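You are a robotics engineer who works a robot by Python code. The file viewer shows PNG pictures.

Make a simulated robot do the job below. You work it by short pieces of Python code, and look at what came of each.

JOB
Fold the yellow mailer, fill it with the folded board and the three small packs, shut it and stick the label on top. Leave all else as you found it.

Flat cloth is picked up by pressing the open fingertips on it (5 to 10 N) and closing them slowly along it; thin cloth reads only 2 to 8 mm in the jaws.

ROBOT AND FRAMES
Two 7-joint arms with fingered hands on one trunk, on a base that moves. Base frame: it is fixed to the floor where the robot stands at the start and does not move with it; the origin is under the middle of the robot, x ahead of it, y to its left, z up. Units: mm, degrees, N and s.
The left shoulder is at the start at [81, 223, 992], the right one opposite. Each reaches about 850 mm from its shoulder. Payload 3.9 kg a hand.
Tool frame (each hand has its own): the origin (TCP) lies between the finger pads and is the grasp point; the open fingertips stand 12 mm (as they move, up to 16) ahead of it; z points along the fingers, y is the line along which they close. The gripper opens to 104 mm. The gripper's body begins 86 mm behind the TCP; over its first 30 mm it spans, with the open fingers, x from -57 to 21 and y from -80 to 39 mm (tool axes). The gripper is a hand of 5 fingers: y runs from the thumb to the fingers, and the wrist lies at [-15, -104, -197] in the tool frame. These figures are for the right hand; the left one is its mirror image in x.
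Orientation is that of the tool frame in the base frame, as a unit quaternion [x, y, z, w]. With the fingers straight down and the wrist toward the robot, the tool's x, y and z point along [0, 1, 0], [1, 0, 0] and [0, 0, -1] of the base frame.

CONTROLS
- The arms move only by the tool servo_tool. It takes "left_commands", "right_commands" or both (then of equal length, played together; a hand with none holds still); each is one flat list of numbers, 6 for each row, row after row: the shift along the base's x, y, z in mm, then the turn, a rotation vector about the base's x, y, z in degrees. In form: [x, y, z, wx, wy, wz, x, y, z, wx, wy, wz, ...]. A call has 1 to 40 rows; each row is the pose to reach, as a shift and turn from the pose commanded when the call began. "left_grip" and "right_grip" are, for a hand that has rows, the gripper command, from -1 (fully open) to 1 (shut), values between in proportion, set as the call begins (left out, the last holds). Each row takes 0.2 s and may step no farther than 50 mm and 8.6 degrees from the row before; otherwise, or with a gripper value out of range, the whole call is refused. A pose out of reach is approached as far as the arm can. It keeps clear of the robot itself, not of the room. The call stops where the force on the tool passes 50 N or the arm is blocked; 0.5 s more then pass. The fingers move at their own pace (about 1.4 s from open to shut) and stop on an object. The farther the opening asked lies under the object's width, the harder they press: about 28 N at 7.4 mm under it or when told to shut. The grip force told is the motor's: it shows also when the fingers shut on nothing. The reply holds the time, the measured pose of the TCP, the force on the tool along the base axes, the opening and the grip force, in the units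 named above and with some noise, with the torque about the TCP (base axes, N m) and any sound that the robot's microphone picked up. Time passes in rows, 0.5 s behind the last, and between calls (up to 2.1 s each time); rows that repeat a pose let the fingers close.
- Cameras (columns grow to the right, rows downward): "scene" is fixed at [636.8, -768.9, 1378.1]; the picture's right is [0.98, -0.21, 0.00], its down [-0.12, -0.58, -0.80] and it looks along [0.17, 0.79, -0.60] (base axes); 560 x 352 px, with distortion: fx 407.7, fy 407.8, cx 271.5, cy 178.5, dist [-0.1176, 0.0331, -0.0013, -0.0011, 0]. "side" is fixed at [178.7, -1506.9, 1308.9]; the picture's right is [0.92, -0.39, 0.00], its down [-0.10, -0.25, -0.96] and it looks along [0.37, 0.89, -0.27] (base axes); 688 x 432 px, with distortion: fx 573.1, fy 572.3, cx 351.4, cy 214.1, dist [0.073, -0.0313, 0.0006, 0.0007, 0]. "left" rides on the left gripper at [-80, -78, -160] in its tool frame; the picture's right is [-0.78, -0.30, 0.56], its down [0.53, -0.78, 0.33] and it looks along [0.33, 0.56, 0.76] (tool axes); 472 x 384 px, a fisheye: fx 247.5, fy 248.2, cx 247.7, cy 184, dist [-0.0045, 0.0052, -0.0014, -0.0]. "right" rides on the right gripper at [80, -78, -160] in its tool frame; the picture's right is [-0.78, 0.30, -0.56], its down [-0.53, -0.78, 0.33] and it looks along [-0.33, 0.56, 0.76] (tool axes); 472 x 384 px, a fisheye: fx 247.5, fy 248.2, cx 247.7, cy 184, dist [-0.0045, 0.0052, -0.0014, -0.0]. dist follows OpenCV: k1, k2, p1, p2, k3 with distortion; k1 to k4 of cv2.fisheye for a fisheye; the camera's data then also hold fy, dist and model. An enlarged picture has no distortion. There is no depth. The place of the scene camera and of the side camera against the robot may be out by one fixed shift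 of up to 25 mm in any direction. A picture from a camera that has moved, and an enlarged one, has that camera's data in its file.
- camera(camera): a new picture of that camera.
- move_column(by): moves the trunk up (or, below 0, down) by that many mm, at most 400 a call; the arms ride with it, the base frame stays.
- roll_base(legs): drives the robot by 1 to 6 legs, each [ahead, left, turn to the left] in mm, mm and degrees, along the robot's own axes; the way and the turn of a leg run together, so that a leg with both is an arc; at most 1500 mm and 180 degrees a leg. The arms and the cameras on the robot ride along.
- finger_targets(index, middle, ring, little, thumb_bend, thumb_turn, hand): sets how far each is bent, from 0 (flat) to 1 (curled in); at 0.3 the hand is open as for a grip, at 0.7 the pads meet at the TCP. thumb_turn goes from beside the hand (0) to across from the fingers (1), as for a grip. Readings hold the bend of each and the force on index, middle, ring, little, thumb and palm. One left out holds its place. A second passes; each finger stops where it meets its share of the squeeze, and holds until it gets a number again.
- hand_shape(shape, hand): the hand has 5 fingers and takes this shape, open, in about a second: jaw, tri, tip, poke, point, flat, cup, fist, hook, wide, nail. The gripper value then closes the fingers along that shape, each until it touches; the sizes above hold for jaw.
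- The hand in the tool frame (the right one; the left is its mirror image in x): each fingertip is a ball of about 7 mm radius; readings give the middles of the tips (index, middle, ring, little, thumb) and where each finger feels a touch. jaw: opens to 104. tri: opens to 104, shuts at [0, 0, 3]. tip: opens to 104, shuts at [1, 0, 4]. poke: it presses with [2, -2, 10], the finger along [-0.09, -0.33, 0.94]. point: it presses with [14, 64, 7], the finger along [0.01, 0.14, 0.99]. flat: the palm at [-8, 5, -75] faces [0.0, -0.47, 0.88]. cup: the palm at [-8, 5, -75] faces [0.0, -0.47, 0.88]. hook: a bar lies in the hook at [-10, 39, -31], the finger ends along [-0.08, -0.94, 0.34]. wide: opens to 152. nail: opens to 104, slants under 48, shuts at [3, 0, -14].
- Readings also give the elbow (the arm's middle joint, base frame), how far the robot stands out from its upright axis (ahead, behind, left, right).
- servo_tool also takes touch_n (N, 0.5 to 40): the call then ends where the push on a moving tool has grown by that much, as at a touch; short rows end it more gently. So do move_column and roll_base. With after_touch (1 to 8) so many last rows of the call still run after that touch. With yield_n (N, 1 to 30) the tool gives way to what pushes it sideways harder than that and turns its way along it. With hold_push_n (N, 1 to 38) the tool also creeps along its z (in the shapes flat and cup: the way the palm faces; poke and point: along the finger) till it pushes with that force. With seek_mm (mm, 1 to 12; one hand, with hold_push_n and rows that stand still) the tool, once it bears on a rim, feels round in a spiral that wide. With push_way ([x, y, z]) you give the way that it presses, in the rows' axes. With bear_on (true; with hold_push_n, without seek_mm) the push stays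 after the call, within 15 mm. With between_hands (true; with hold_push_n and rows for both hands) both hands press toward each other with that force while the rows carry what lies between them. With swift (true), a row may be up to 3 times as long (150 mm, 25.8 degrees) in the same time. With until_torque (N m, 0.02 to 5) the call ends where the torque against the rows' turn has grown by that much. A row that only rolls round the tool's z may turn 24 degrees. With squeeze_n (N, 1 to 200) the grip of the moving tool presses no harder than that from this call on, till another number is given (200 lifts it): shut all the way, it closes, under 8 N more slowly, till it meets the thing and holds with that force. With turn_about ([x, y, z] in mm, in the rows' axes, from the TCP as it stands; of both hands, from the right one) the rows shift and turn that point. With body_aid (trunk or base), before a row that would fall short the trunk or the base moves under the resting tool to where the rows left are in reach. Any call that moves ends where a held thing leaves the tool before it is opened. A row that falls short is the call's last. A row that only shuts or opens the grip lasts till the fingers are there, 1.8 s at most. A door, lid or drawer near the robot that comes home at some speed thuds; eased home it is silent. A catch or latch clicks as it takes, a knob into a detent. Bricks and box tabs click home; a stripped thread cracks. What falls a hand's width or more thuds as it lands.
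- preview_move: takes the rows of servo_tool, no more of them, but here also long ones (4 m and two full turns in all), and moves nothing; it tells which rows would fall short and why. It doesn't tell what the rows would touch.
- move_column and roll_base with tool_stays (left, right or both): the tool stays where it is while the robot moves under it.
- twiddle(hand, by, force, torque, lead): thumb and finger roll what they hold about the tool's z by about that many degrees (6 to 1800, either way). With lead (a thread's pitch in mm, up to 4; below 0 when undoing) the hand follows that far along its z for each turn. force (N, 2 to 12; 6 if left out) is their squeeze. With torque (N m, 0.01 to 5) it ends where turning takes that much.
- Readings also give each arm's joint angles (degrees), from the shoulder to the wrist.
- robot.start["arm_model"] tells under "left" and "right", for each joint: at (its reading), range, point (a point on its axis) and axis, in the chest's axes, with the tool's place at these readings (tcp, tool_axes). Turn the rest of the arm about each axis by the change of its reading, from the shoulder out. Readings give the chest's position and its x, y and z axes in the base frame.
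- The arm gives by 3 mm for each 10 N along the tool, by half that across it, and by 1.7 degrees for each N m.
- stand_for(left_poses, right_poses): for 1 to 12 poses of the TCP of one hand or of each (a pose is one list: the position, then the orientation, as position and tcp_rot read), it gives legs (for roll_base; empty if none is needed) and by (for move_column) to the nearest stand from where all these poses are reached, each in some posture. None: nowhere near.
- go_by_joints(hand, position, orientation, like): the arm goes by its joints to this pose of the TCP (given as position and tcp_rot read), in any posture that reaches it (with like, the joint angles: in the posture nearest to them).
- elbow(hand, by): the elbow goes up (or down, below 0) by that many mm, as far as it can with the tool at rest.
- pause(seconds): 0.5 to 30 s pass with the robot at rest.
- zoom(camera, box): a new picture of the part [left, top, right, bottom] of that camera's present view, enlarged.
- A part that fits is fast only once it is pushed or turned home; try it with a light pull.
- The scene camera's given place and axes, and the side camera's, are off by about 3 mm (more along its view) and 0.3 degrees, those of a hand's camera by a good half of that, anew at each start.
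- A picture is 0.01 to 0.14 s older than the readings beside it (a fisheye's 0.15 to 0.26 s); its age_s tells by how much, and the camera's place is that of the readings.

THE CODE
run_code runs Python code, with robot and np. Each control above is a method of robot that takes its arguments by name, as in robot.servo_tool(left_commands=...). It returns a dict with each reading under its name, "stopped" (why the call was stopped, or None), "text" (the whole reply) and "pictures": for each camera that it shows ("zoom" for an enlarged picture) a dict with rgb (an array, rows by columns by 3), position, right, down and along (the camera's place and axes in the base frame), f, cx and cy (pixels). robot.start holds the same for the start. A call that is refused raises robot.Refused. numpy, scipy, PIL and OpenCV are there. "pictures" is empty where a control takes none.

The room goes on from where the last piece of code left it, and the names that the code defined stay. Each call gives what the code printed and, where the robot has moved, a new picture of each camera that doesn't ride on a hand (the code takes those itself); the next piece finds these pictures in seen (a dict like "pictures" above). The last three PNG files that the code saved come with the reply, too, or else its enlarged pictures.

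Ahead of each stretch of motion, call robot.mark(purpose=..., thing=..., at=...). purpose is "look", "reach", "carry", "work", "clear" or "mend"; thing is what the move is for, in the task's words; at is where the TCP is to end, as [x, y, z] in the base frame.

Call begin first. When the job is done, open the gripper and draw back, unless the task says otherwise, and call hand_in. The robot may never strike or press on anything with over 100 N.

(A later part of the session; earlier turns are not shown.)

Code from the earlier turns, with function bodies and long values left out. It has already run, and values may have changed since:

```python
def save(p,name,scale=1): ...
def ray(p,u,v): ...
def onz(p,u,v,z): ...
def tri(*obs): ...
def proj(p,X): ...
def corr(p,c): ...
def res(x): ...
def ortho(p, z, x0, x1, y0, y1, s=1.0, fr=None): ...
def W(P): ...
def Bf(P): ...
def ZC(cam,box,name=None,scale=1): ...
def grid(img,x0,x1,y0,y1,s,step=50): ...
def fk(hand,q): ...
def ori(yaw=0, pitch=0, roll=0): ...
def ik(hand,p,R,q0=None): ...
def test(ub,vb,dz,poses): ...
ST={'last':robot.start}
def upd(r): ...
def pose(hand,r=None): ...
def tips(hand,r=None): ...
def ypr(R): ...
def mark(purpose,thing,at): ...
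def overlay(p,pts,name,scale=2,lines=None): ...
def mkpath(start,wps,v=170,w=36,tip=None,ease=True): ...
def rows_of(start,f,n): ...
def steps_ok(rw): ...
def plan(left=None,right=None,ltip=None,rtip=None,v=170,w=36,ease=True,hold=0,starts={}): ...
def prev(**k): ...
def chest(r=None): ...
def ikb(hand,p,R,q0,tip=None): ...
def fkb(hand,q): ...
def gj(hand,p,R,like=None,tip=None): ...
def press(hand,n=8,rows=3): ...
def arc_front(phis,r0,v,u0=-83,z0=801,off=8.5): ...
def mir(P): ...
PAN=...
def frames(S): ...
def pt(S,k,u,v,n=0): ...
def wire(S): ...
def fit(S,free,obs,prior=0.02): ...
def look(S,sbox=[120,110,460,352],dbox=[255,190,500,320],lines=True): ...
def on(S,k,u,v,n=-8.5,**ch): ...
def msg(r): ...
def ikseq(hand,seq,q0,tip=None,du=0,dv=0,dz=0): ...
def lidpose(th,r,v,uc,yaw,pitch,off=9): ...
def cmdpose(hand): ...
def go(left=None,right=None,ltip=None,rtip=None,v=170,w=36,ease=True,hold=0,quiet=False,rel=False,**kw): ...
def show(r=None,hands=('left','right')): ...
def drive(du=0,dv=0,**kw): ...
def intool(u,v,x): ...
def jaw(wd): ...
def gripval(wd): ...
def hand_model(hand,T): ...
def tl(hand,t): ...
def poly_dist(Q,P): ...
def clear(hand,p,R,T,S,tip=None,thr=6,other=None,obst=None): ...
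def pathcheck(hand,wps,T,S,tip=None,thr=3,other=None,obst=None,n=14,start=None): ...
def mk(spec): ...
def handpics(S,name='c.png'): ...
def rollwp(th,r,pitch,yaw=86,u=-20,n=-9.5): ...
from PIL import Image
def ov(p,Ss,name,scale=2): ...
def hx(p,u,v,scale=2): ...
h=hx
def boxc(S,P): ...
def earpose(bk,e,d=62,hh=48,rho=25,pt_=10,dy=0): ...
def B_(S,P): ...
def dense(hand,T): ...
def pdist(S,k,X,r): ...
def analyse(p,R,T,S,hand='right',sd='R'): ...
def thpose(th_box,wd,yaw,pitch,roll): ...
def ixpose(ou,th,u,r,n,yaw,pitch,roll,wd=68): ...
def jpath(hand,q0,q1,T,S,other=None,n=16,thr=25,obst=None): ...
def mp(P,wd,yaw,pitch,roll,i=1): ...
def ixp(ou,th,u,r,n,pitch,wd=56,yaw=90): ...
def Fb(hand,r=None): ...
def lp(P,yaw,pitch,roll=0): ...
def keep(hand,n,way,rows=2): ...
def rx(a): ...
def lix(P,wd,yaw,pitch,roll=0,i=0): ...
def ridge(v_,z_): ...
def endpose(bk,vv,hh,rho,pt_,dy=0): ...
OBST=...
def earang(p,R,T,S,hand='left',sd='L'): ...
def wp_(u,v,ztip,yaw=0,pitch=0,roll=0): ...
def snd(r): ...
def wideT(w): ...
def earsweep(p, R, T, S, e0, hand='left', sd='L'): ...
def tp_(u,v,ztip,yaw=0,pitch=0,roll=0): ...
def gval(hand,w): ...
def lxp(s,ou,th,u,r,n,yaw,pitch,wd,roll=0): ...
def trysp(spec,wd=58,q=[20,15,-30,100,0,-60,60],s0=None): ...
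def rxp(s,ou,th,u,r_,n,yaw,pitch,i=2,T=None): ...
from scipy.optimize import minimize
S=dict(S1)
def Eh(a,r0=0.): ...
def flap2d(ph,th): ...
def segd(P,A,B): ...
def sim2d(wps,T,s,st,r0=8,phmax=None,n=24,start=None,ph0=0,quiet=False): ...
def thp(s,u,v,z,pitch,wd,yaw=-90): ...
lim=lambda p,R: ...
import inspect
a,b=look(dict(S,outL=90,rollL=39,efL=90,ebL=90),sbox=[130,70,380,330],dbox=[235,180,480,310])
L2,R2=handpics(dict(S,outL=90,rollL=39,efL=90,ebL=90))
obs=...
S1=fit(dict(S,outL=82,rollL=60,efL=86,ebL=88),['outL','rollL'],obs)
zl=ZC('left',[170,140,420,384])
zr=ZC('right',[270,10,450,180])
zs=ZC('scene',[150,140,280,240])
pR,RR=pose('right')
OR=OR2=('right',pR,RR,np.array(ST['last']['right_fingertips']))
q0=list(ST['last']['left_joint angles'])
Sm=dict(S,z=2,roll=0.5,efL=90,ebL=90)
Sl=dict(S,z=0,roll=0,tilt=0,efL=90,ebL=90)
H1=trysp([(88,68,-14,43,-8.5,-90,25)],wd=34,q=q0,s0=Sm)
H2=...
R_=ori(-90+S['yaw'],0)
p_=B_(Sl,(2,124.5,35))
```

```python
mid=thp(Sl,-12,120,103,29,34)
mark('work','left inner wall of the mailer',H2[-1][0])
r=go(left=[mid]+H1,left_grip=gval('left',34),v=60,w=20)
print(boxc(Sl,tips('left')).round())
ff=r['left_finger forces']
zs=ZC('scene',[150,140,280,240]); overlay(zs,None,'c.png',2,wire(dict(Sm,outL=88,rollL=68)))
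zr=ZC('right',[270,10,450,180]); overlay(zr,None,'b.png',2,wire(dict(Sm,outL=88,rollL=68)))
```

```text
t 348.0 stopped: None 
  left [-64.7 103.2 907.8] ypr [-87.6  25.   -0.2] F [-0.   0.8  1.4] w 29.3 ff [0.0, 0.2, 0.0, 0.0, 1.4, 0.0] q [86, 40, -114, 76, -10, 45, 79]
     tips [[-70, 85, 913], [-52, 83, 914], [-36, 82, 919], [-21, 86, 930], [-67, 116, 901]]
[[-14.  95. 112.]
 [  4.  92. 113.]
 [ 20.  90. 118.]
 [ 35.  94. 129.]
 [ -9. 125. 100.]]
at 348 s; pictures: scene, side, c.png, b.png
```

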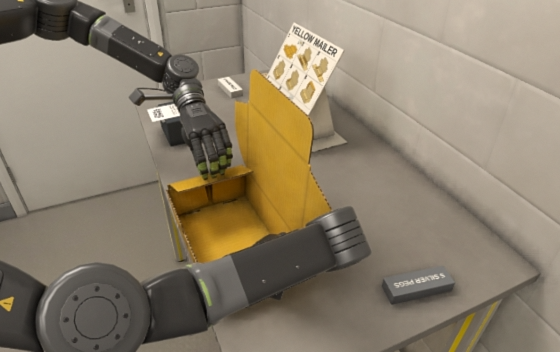

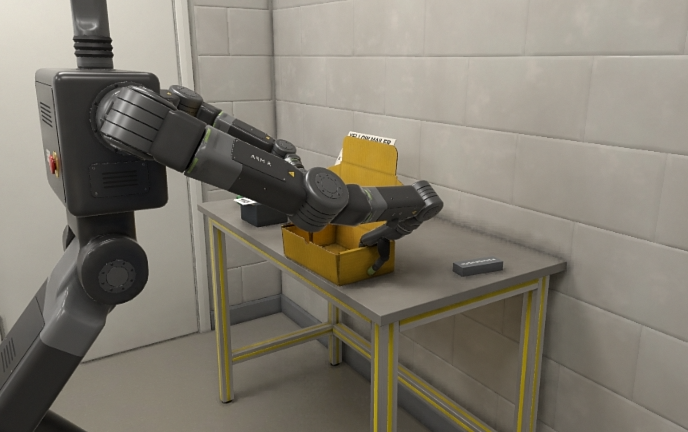

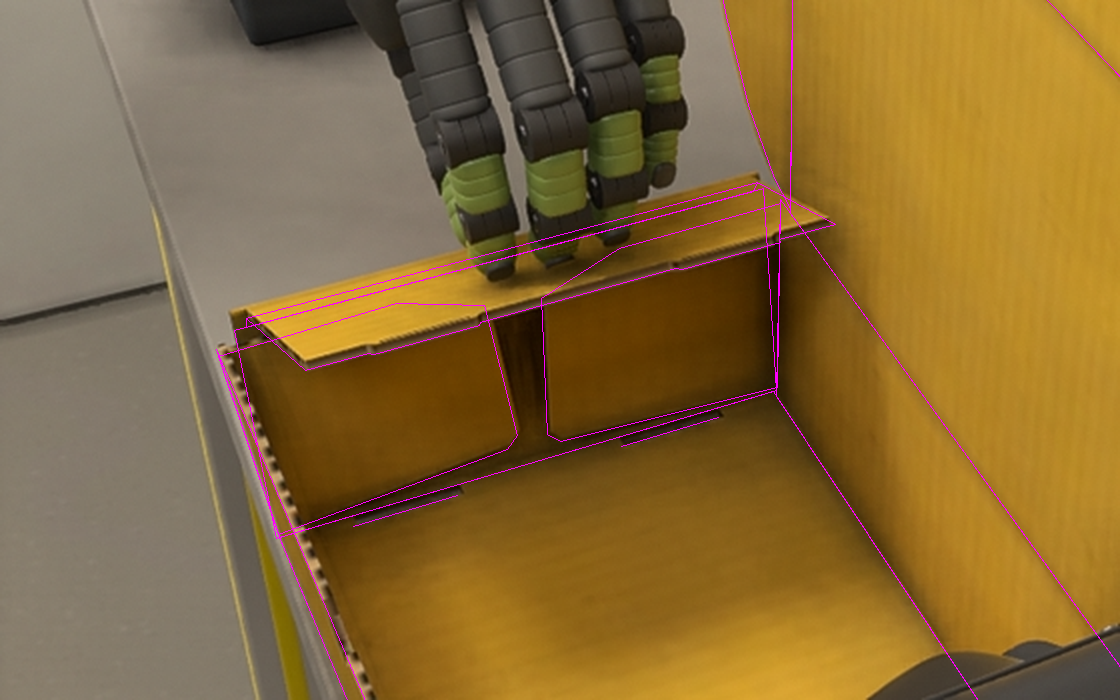

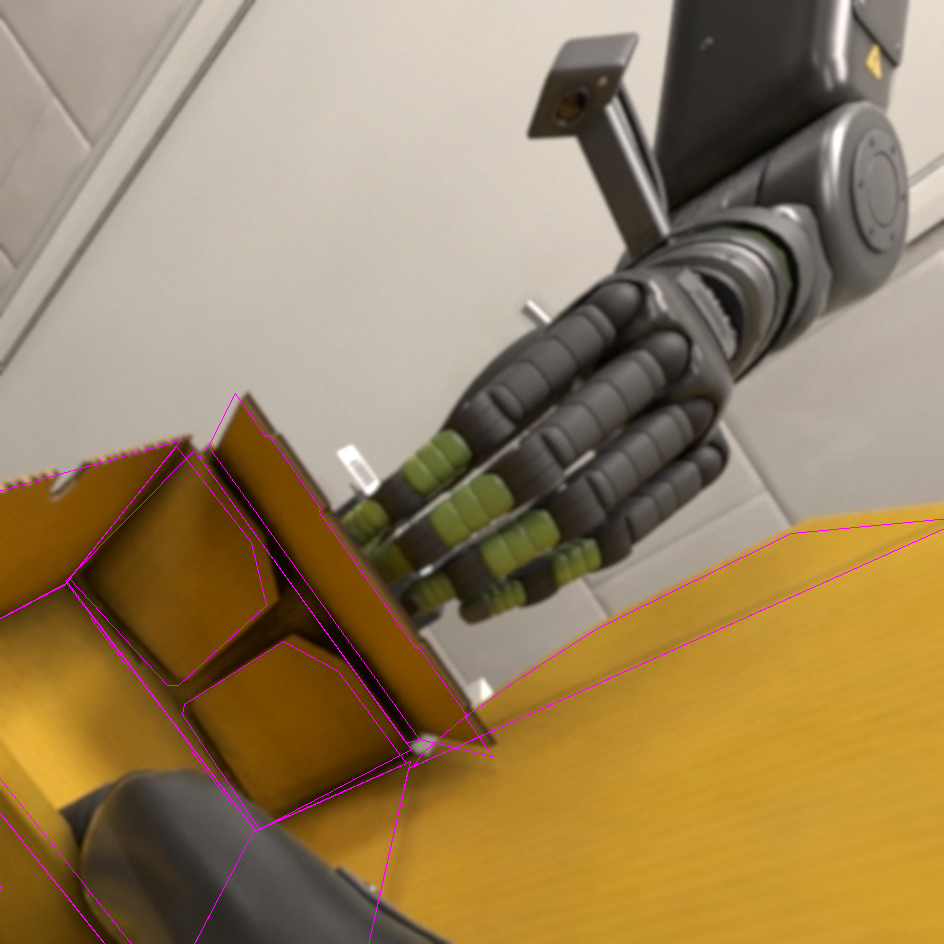

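```python
r=go(left=H2,left_grip=gval('left',58),v=55,w=20)
print(boxc(Sl,tips('left')).round())
St=dict(Sm,outL=90,rollL=130)
zs=ZC('scene',[150,140,280,240]); overlay(zs,None,'c.png',2,wire(St))
zr=ZC('right',[270,10,450,180]); overlay(zr,None,'b.png',2,wire(St))
zl=ZC('left',[170,100,420,344]); overlay(zl,None,'a.png',2,wire(St))
```

```text
t 350.2 stopped: None 
  left [-54.1 104.6 865.7] ypr [-86.8  -1.6   0.4] F [-7.1 17.3 25.6] w 70.6 ff [0.0, 0.0, 0.0, 0.0, 31.4, 0.0] q [99, 24, -133, 74, -25, 36, 102]
     tips [[-58, 67, 861], [-41, 69, 861], [-25, 70, 865], [-9, 69, 877], [-51, 158, 864]]
[[ -2.  76.  60.]
 [ 15.  78.  60.]
 [ 31.  78.  64.]
 [ 47.  76.  76.]
 [  8. 167.  63.]]
at 351 s; pictures: scene, side, c.png, b.png, a.png
```

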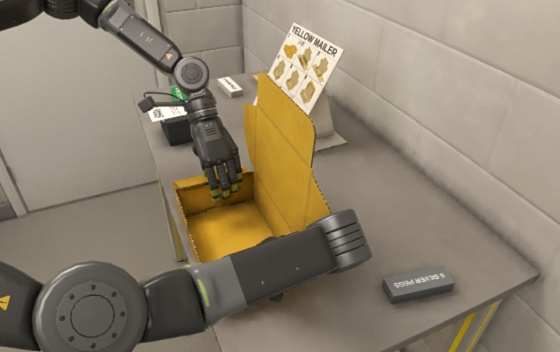

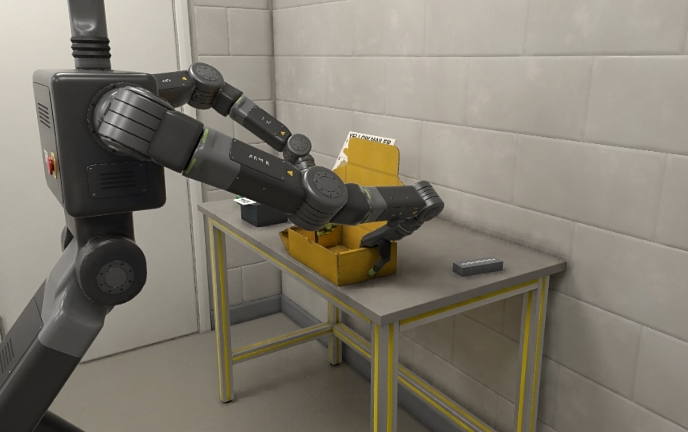

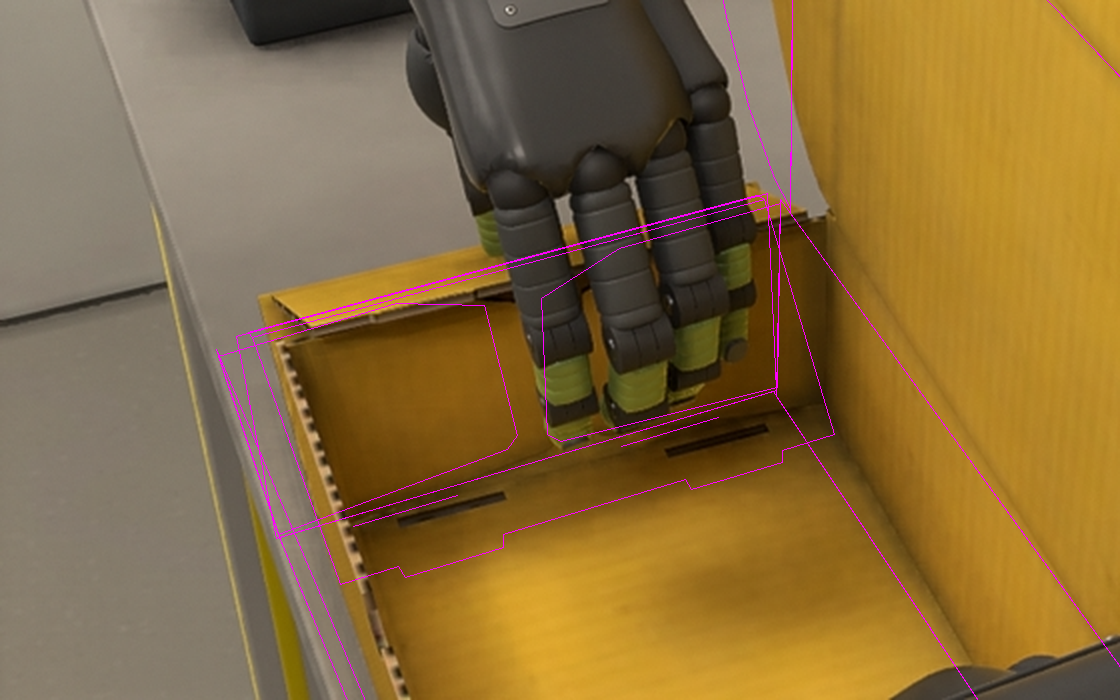

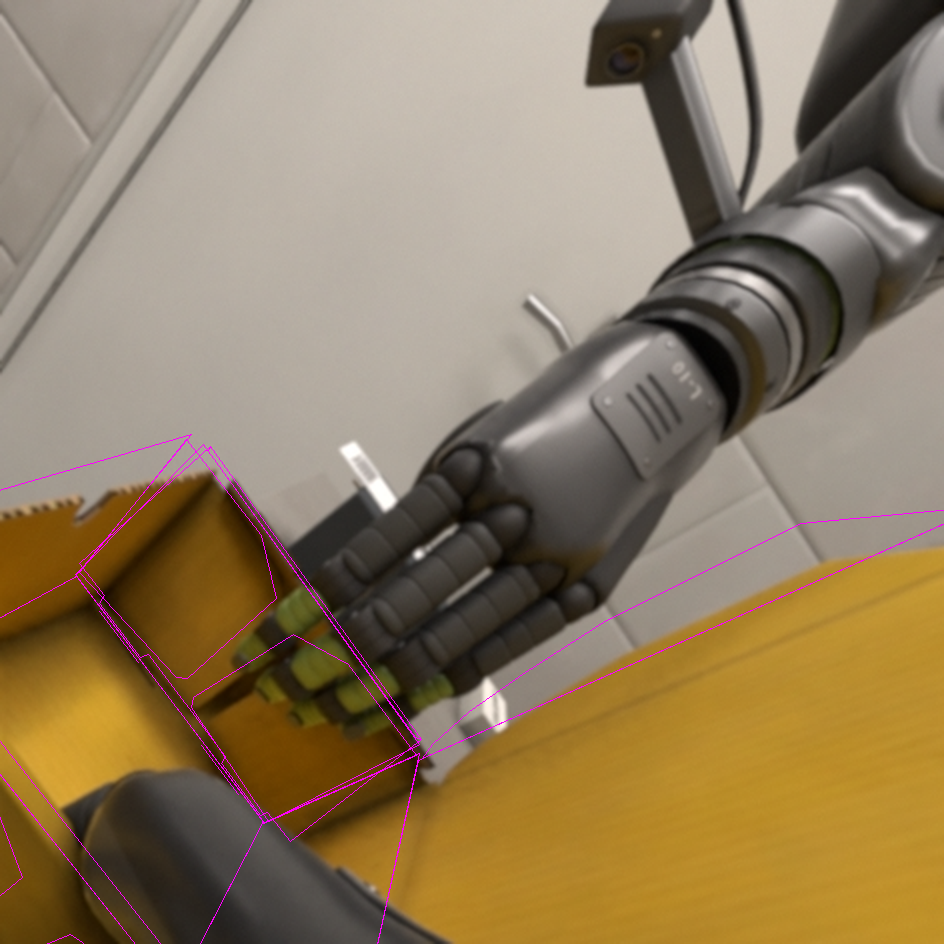

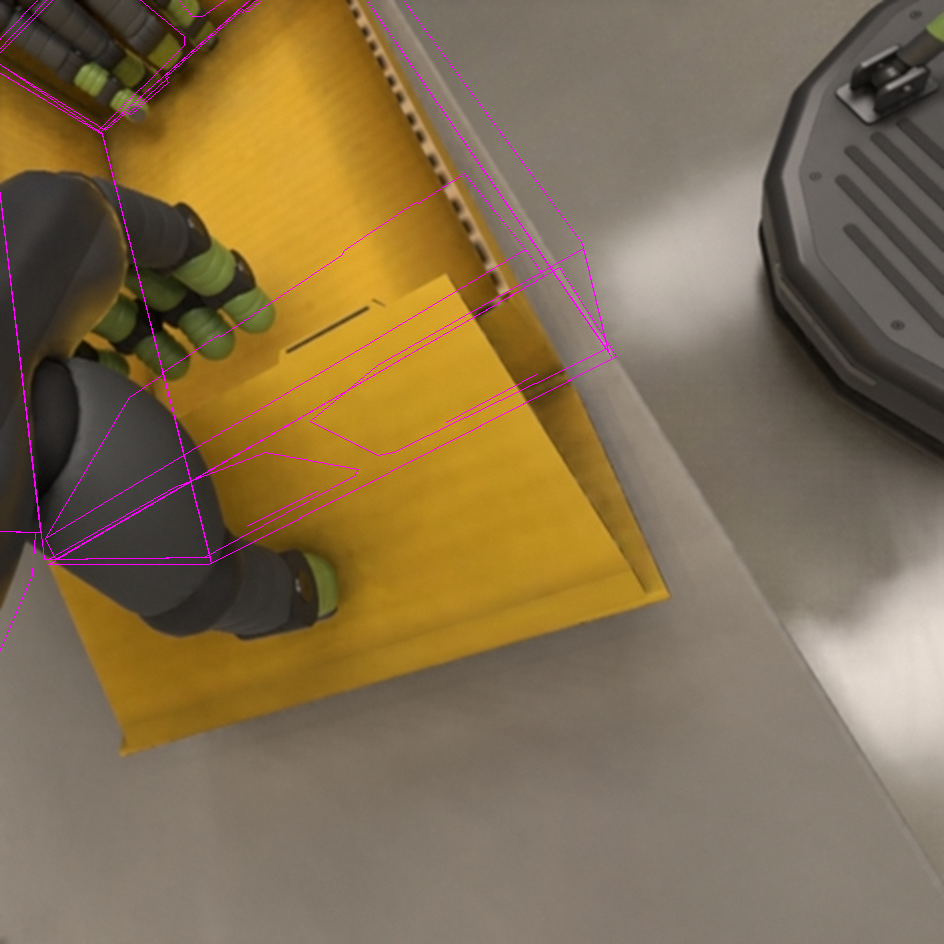

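```python
a,b=look(S,sbox=[130,70,380,330],dbox=[235,180,480,310],lines=False)
L2,R2=handpics(None)
show()
```

```text
t 350.2 stopped: None 
  left [-54.1 104.6 865.7] ypr [-86.8  -1.6   0.4] F [-7.1 17.3 25.6] w 70.6 ff [0.0, 0.0, 0.0, 0.0, 31.4, 0.0] q [99, 24, -133, 74, -25, 36, 102]
     tips [[-58, 67, 861], [-41, 69, 861], [-25, 70, 865], [-9, 69, 877], [-51, 158, 864]]
  right [ -35.1 -146.9  814.3] ypr [112.8   2.6   0.7] F [ 1.  -7.5 26.5] w 7.6 ff [34.2, 8.1, 1.3, 0.1, 26.0, 0.0] q [61, 14, -46, 33, 84, -93, -104]
     tips [[-50, -125, 809], [-30, -125, 810], [-12, -125, 811], [-11, -87, 830], [-44, -144, 819]]
at 351 s; pictures: a.png, b.png, c.png
```

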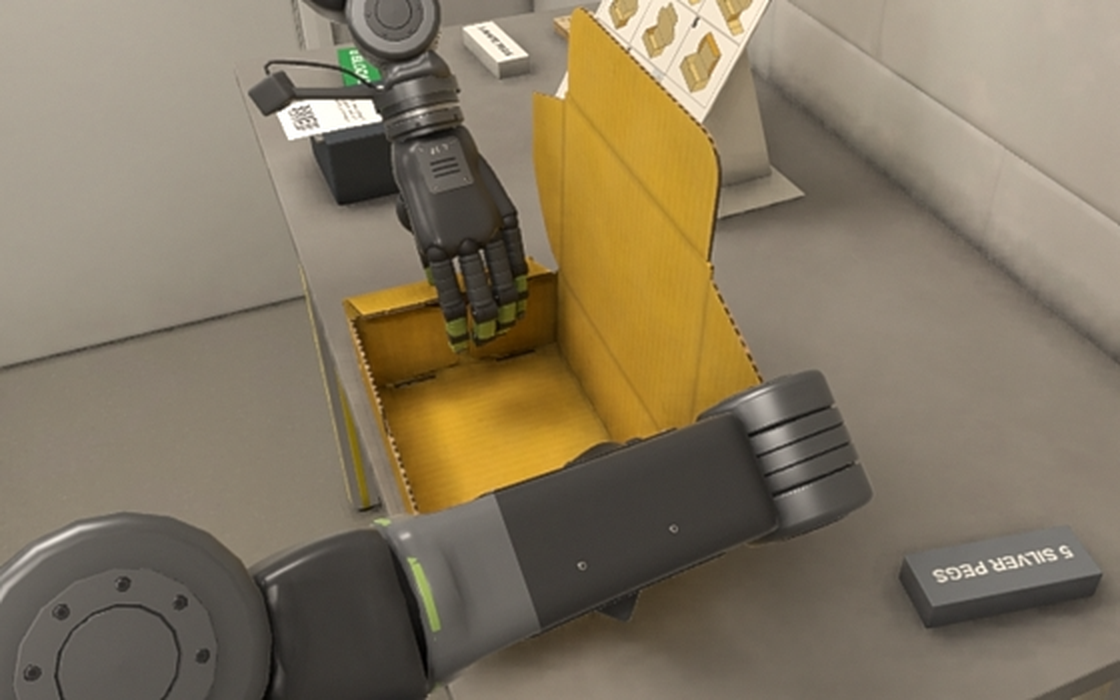

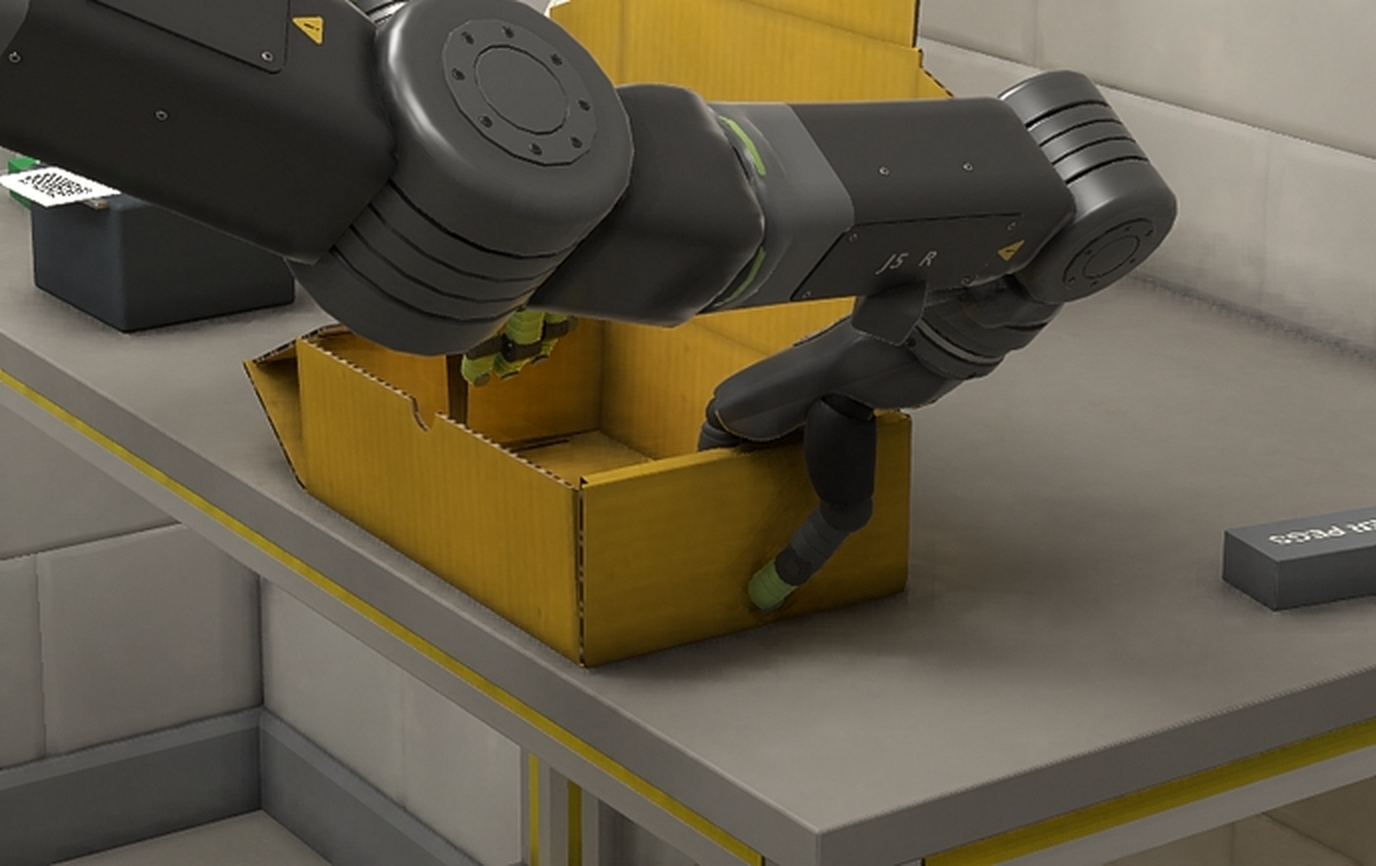

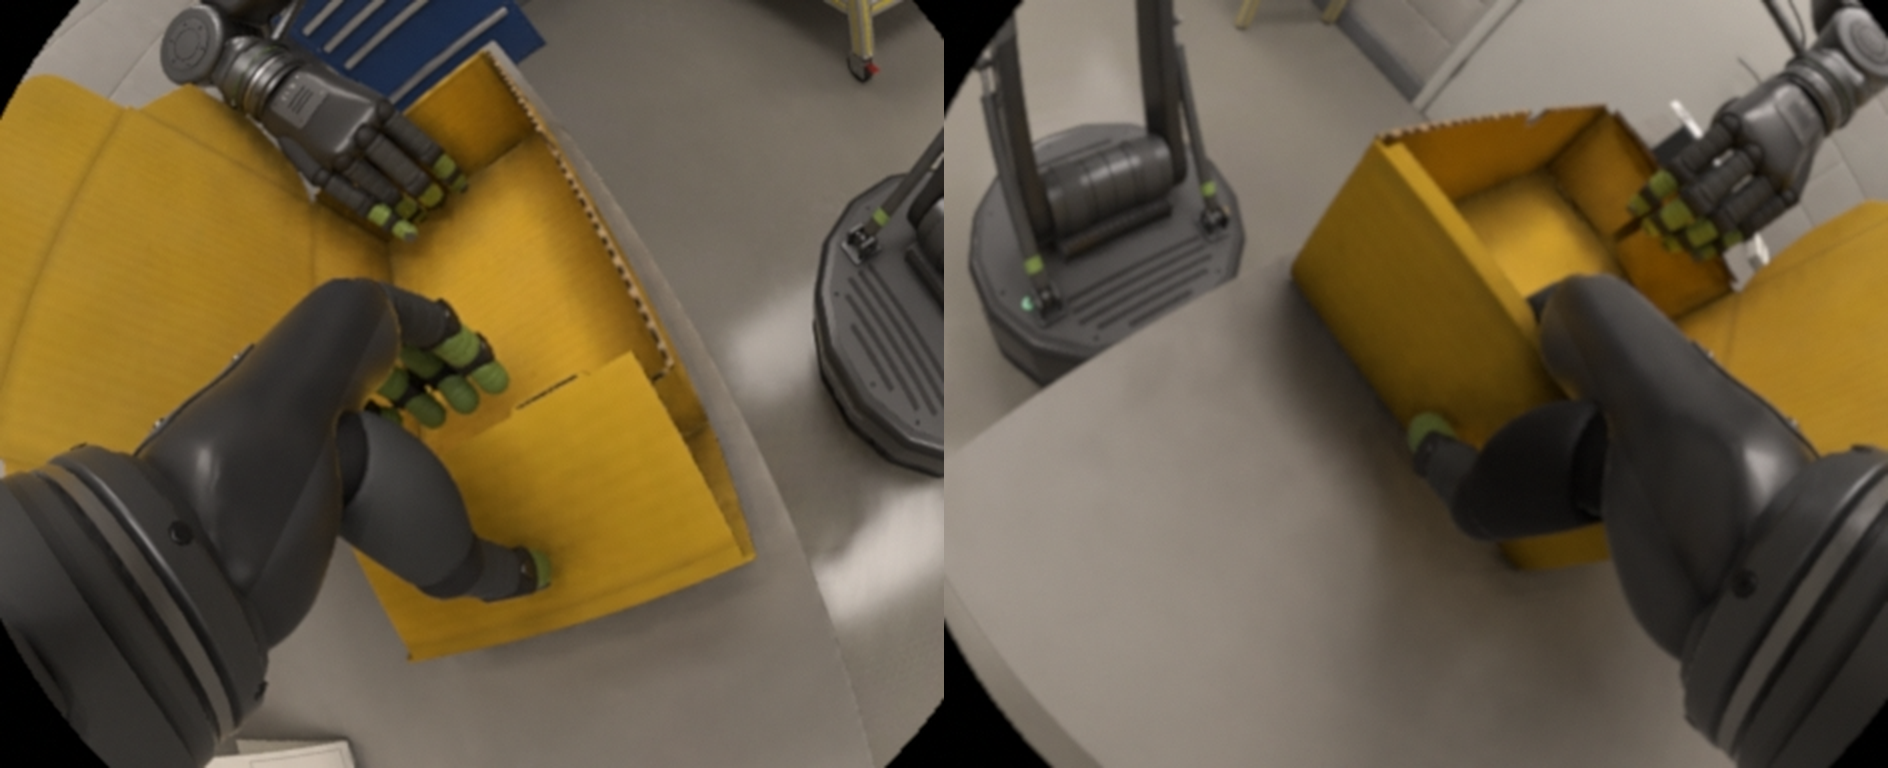

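```python
print(PAN['front'][2],PAN['back'][2])
obs=[(h(b,583,668),'base',(-81.5,-128)),(h(b,907,590),'base',(81.5,-128)),(h(b,305,490),'base',(-81.5,128)),(h(b,245,363),'outL',(-82.5,207)),
(h(b,298,340),'front',(-159.5,126)),(h(b,579,490),'front',(-159.5,-126)),
(h(L2,754,557),'outL',(-82.5,207)),(h(L2,410,660),'outL',(82.5,207)),(h(L2,631,351),'inL',(-76,289.5)),(h(L2,672,366),'front',(-159.5,126)),
(h(a,343,302),'outL',(-82.5,207)),(h(a,353,320),'front',(-159.5,126)),(h(a,557,343),'base',(80,124)),(h(a,559,272),'back',(159.5,126)),
(h(R2,1293-944,273),'base',(-82.5,-129)),(h(R2,1604-944,106),'front',(-159.5,126))]
S2=fit(dict(S,outL=45,rollL=115,yaw=-3,front=90,back=90,efL=88,ebL=88),['u','v','yaw','z','roll','front','back','outL','rollL'],obs)
overlay(a,None,'a.png',2,wire(S2)); overlay(b,None,'b.png',2,wire(S2)); L2,R2=handpics(S2)
print(boxc(S2,tips('left')).round(), boxc(S2,tips('right')).round())
for r_ in (0,30,50,75.5): print(r_,boxc(S2,pt(S2,'inL',0,214+r_,0)).round())
```

```text
[(-81.5, -125.5), (-160, -125.5), (-160, 125.5), (-81.5, 125.5)] [(81.5, -125.5), (159, -125.5), (159, 125.5), (81.5, 125.5)]
rms 1.47 {'u': -45.7, 'v': -14.4, 'yaw': -1.0, 'front': 87.8, 'back': 87.5, 'lid': 0.5, 'z': -0.2, 'tuck': -2, 'wR': 1.6, 'ebR': 90, 'efR': 87.2, 'outR': 90, 'rollR': 180, 'ebL': 88, 'tilt': -0.0, 'roll': -0.2, 'efL': 88, 'outL': 39.2, 'rollL': 116.3}
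[[-14.  81.  61.]
 [  3.  84.  60.]
 [ 19.  85.  65.]
 [ 35.  84.  77.]
 [ -9. 172.  64.]] [[  -3. -110.    8.]
 [  17. -110.    9.]
 [  35. -110.   10.]
 [  36.  -72.   29.]
 [   4. -130.   17.]]
0 [  0. 188.  57.]
30 [  0. 161.  69.]
50 [ -0. 143.  78.]
75.5 [  0. 120.  88.]
at 351 s; pictures: a.png, b.png, c.png
```

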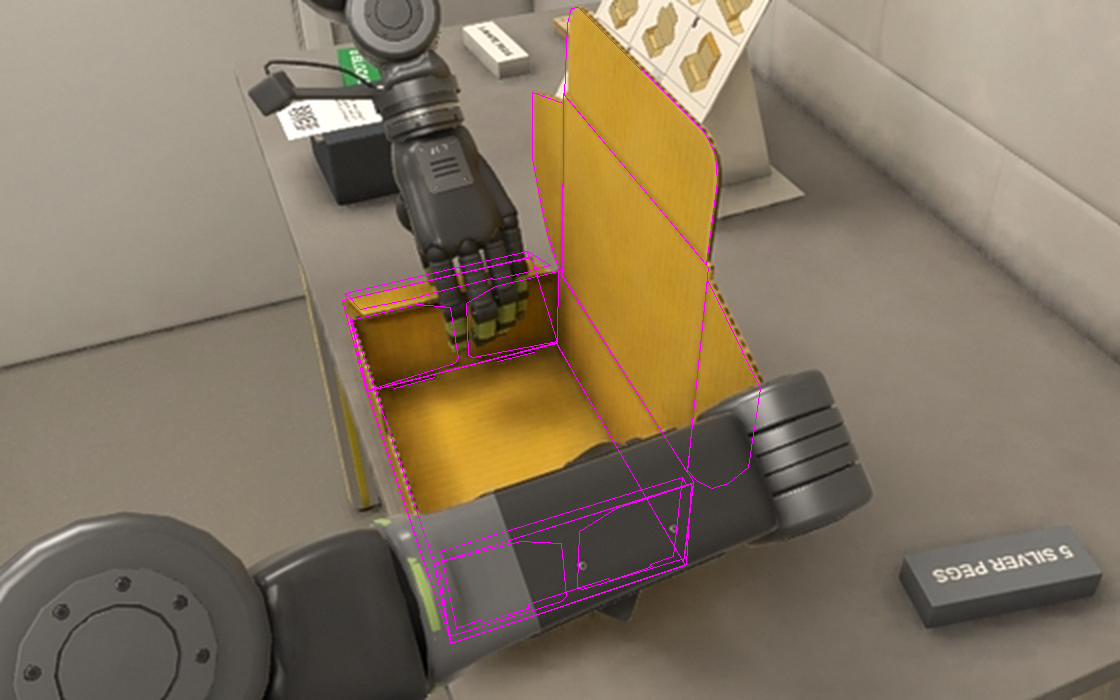

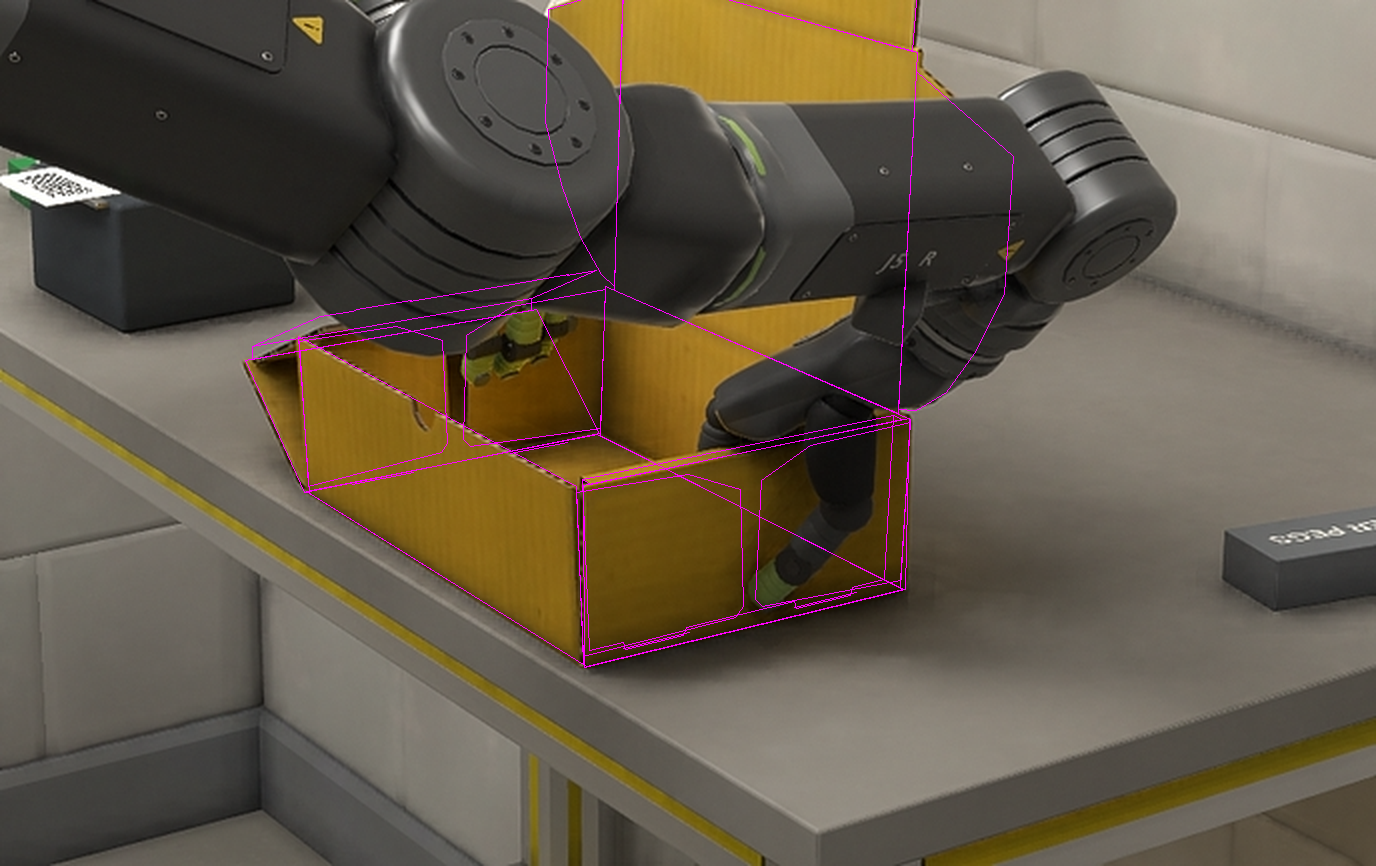

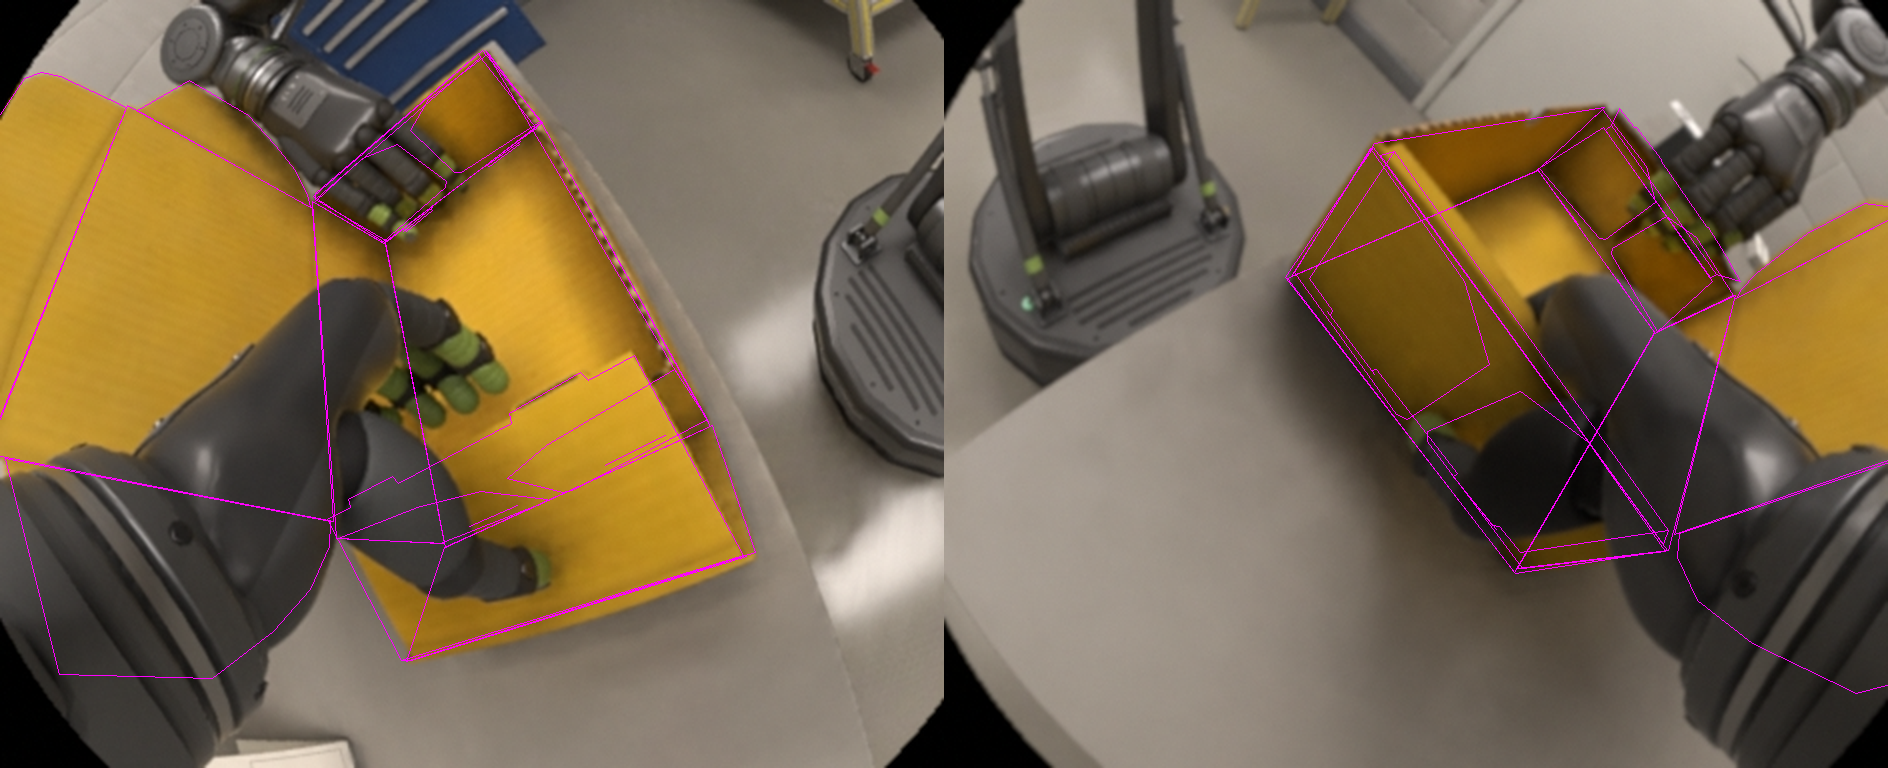

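```python
S=S2; Sl=dict(S,z=0,roll=0,tilt=0)
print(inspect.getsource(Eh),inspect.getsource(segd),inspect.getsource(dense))
from PIL import ImageDraw
def flap3(ph,a1,a2):
    A=np.array([128.,0]); d=lambda a:np.array([np.cos(np.radians(a)),np.sin(np.radians(a))])
    B=A+79*d(ph); C=B+7*d(ph+a1); D=C+78*d(ph+a1+a2); return A,B,C,D
def sim3(segs,s,st,start,rest=(38,55,0),n=10,name='a.png',cols=5):
    x=np.array(st,float); frames_=[]; ear=np.array([[125.5,z] for z in (73,66,58,50,40,30,20)])
    for wps,wd in segs:
        T=wideT(wd); f,_=mkpath(start,wps,170,36,None,False); X0,rr,N=dense('left',T)
        for i in range(1,n*8+1):
            p,R=f(i/(n*8)); P=boxc(s,X0@R.T+p)[:,1:]
            def pen(x):
                A,B,C_,D=flap3(*x); return np.minimum(np.minimum(segd(P,A,B),segd(P,B,C_)),segd(P,C_,D))-rr-1.3
            def pe(x):
                A,B,C_,D=flap3(*x); return np.minimum(segd(ear,C_,D)-2.5,0)
            E=lambda x:Eh(x[0],rest[0])+Eh(x[1],rest[1])+Eh(x[2],rest[2])+3*np.sum(np.minimum(pen(x),0)**2)+6*np.sum(pe(x)**2)+3*max(x[0]-90.5,0)**2
            x=minimize(E,x,method='L-BFGS-B',bounds=[(x[0]-3,x[0]+3),(x[1]-5,x[1]+5),(x[2]-5,x[2]+5)]).x
            if i%8==0:
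                d=pen(x); t=boxc(s,p+tl('left',T)@R.T)[[1,4],1:]
                print(len(frames_),x.round(),'mid/thumb',t.round().tolist(),sorted(set(str(k) for k in N[d<0.05])),'%.1f'%d.min())
                frames_.append((P,rr,flap3(*x)))
        start=wps[-1]
    k=1.3; Wd=int(280*k); Hd=int(240*k); im=Image.new('RGB',(Wd*cols,Hd*int(np.ceil(len(frames_)/cols))),'white'); dr=ImageDraw.Draw(im)
    for j,(P,rr,F_) in enumerate(frames_):
        o=np.array([j%cols*Wd,j//cols*Hd]); c=lambda q:tuple(o+np.array([(q[0]-20)*k,Hd-10-q[1]*k]))
        for q,r_ in zip(P,rr):
            if q[1]<200 and q[0]<290: a_=c(q); dr.ellipse([a_[0]-r_*k,a_[1]-r_*k,a_[0]+r_*k,a_[1]+r_*k],outline=(120,120,120))
        dr.line([c((20,0))]+[c(q) for q in F_],fill=(220,140,0),width=3); dr.line([c((125.5,0)),c((125.5,73))],fill=(200,0,0),width=2); dr.text(c((25,215)),str(j),fill=0)
    im.save(name); return x
def ixq(s,u,v,z,pitch,wd,yaw=-90):
    R=ori(yaw+s['yaw'],pitch); return B_(s,(u,v,z))-R@tl('left',jaw(wd))[1],R
wd=52
RA=[ixq(Sl,4,105,82,6,wd),ixq(Sl,4,135,125,14,wd),ixq(Sl,4,165,150,20,wd),ixq(Sl,4,196,146,25,wd)]
RBk=[ixq(Sl,4,197,122,29,wd),ixq(Sl,4,175,103,35,wd),thp(Sl,-7,200,44,38,wd)]
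RC=[thp(Sl,-7,v_,z_,p_,wd) for v_,z_,p_ in ((183,53,36),(168,60,32),(152,64,28),(139,65,24),(138,60,13),(138,50,2))]
x=sim3([(RA,wd),(RBk,wd),(RC,wd)],Sl,(39,112,5),pose('left'),n=8,cols=6)
q=list(ST['last']['left_joint angles'])
for p,R in RA+RBk+RC:
    q,e,mg,el=ikb('left',p,R,q); print(p.round(),q.round(),'e%.0f mg%d'%(e,mg),clear('left',p,R,jaw(wd),None,thr=10,other=OR,obst=OBST))
```

```text
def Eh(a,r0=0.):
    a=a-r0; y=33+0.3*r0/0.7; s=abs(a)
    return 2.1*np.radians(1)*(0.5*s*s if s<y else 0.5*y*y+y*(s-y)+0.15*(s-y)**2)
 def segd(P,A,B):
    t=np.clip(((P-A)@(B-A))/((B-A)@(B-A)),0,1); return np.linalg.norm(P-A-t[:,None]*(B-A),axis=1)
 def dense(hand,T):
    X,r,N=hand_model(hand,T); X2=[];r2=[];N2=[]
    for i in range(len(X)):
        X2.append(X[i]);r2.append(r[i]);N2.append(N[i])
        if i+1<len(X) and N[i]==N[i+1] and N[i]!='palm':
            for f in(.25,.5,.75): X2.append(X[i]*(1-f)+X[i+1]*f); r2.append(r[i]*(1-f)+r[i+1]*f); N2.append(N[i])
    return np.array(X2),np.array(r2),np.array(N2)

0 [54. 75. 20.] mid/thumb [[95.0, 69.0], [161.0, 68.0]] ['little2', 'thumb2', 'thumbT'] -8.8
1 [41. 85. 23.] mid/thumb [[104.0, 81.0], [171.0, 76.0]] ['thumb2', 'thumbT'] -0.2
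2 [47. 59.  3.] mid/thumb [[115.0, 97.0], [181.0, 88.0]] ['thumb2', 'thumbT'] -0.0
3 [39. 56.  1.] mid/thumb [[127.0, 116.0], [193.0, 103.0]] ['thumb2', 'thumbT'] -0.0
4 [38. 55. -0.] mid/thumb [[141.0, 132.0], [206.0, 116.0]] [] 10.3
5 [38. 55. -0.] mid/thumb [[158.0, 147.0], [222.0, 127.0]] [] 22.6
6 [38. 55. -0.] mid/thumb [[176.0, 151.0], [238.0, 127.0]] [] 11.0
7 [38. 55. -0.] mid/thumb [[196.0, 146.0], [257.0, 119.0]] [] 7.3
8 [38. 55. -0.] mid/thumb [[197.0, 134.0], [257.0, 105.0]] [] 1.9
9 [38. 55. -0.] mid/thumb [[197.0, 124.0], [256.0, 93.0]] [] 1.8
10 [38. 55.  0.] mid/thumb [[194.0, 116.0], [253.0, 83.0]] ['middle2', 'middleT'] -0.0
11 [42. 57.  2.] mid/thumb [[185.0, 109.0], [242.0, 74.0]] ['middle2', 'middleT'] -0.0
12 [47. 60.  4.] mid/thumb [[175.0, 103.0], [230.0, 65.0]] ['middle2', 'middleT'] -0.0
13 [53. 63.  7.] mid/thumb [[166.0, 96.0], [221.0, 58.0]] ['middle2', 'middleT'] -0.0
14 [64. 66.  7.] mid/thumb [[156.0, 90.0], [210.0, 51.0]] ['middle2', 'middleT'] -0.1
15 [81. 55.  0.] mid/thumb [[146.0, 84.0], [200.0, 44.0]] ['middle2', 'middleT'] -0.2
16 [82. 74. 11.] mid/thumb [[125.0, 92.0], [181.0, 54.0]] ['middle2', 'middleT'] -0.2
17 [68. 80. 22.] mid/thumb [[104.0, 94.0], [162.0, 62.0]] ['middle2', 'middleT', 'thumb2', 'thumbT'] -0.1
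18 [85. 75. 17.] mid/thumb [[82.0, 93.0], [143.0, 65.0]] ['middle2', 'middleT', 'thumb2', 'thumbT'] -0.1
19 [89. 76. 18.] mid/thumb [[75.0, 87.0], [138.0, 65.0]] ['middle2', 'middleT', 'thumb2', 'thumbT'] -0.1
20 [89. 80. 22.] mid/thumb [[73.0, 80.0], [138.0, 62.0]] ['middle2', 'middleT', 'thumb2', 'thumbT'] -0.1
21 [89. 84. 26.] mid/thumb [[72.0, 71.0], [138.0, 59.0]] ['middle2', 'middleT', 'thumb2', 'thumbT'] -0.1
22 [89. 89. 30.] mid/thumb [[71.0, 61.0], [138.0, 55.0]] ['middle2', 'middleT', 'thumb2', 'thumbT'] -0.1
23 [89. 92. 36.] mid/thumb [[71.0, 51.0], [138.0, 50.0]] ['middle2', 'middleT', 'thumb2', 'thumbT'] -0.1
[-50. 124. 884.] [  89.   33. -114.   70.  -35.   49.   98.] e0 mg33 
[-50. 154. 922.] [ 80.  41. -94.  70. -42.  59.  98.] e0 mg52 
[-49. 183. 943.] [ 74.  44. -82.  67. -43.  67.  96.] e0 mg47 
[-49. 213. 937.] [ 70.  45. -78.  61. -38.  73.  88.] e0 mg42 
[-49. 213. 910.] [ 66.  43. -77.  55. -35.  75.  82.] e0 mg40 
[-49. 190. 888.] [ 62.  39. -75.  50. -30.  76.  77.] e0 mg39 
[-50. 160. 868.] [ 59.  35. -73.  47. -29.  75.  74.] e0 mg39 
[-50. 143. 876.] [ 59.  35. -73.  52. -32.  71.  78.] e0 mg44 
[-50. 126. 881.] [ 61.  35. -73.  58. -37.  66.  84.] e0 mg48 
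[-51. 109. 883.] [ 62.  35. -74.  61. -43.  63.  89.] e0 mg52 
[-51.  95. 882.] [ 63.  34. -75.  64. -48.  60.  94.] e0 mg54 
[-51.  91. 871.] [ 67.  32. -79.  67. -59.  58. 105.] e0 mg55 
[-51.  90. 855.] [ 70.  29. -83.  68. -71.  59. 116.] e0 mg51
at 351 s; pictures: none, as the robot has not moved
```

```python
wd=58
RA=[ixq(Sl,4,100,80,6,wd),ixq(Sl,4,130,122,14,wd),ixq(Sl,4,162,150,21,wd),ixq(Sl,4,194,146,27,wd)]
RBk=[ixq(Sl,4,190,124,32,wd),ixq(Sl,4,162,115,38,wd),ixq(Sl,4,138,104,42,wd),thp(Sl,-7,183,52,41,wd)]
RC=[thp(Sl,-7,v_,z_,p_,wd) for v_,z_,p_ in ((168,58,36),(152,63,30),(139,64,25))]
RD=[thp(Sl,-7,v_,z_,p_,wd) for v_,z_,p_ in ((138,60,13),(138,50,2))]
x=sim3([(RBk,wd),(RC,wd),(RD,wd)],Sl,(38,55,0),RA[-1],n=6,cols=6)
q=list(ST['last']['left_joint angles'])
for p,R in RA+RBk+RC+RD:
    q,e,mg,el=ikb('left',p,R,q); print(p.round(),q.round(),'e%.0f mg%d'%(e,mg),clear('left',p,R,jaw(wd),None,thr=10,other=OR,obst=OBST))
print(prev(left=RA+RBk+RC+RD,v=400,w=40) if False else '')
```

```text
0 [39. 55.  0.] mid/thumb [[192.0, 130.0], [256.0, 94.0]] ['middle2', 'middleT'] -0.0
1 [41. 57.  1.] mid/thumb [[186.0, 121.0], [248.0, 82.0]] ['middle2', 'middleT'] -0.0
2 [46. 60.  4.] mid/thumb [[170.0, 117.0], [230.0, 75.0]] ['middle2', 'middleT'] -0.0
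3 [51. 64.  8.] mid/thumb [[156.0, 112.0], [213.0, 67.0]] ['middle2', 'middleT'] -0.0
4 [56. 70. 13.] mid/thumb [[142.0, 106.0], [198.0, 59.0]] ['middle2', 'middleT'] -0.1
5 [56. 78. 21.] mid/thumb [[127.0, 99.0], [183.0, 52.0]] ['middle2', 'middleT'] -0.1
6 [57. 80. 22.] mid/thumb [[117.0, 100.0], [175.0, 55.0]] ['middle2', 'middleT', 'thumb2', 'thumbT'] -0.1
7 [64. 78. 21.] mid/thumb [[107.0, 100.0], [167.0, 58.0]] ['middle2', 'middleT', 'thumb2', 'thumbT'] -0.1
8 [70. 77. 20.] mid/thumb [[98.0, 99.0], [160.0, 61.0]] ['middle2', 'middleT', 'thumb2', 'thumbT'] -0.1
9 [76. 75. 18.] mid/thumb [[89.0, 98.0], [153.0, 63.0]] ['middle2', 'middleT', 'thumb2', 'thumbT'] -0.1
10 [82. 74. 17.] mid/thumb [[81.0, 96.0], [146.0, 64.0]] ['middle2', 'middleT', 'thumb2', 'thumbT'] -0.1
11 [88. 72. 15.] mid/thumb [[72.0, 93.0], [139.0, 64.0]] ['middle2', 'middleT', 'thumb2', 'thumbT'] -0.1
12 [89. 75. 18.] mid/thumb [[70.0, 88.0], [139.0, 63.0]] ['middle2', 'middleT', 'thumb2', 'thumbT'] -0.1
13 [89. 78. 20.] mid/thumb [[68.0, 82.0], [138.0, 62.0]] ['middle2', 'middleT', 'thumb2', 'thumbT'] -0.1
14 [89. 81. 23.] mid/thumb [[67.0, 76.0], [138.0, 60.0]] ['middle2', 'middleT', 'thumb2', 'thumbT'] -0.1
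15 [89. 84. 26.] mid/thumb [[66.0, 68.0], [138.0, 58.0]] ['middle2', 'middleT', 'thumb2', 'thumbT'] -0.1
16 [89. 88. 30.] mid/thumb [[65.0, 60.0], [138.0, 54.0]] ['middle2', 'middleT', 'thumb2', 'thumbT'] -0.1
17 [89. 91. 34.] mid/thumb [[65.0, 51.0], [138.0, 50.0]] ['middle2', 'middleT', 'thumb2', 'thumbT'] -0.1
[-50. 122. 881.] [  88.   33. -113.   69.  -36.   49.   99.] e0 mg34 
[-50. 152. 918.] [ 79.  40. -92.  69. -43.  60.  99.] e0 mg54 
[-49. 183. 942.] [ 72.  44. -78.  66. -44.  68.  95.] e0 mg46 
[-49. 214. 934.] [ 69.  45. -77.  59. -36.  74.  87.] e0 mg41 
[-49. 208. 909.] [ 65.  42. -76.  54. -32.  76.  80.] e0 mg39 
[-49. 179. 897.] [ 61.  38. -74.  51. -28.  76.  76.] e0 mg39 
[-50. 153. 884.] [ 59.  35. -73.  48. -26.  76.  73.] e0 mg39 
[-50. 142. 879.] [ 58.  34. -72.  49. -27.  74.  74.] e0 mg40 
[-50. 125. 883.] [ 59.  35. -72.  55. -33.  68.  80.] e0 mg46 
[-51. 107. 885.] [ 61.  34. -73.  61. -41.  63.  88.] e0 mg51 
[-51.  92. 883.] [ 63.  33. -75.  64. -47.  60.  94.] e0 mg54 
[-51.  88. 872.] [ 67.  32. -79.  67. -59.  58. 106.] e0 mg54 
[-51.  87. 855.] [ 70.  28. -83.  68. -71.  59. 116.] e0 mg51
at 351 s; pictures: none, as the robot has not moved
```

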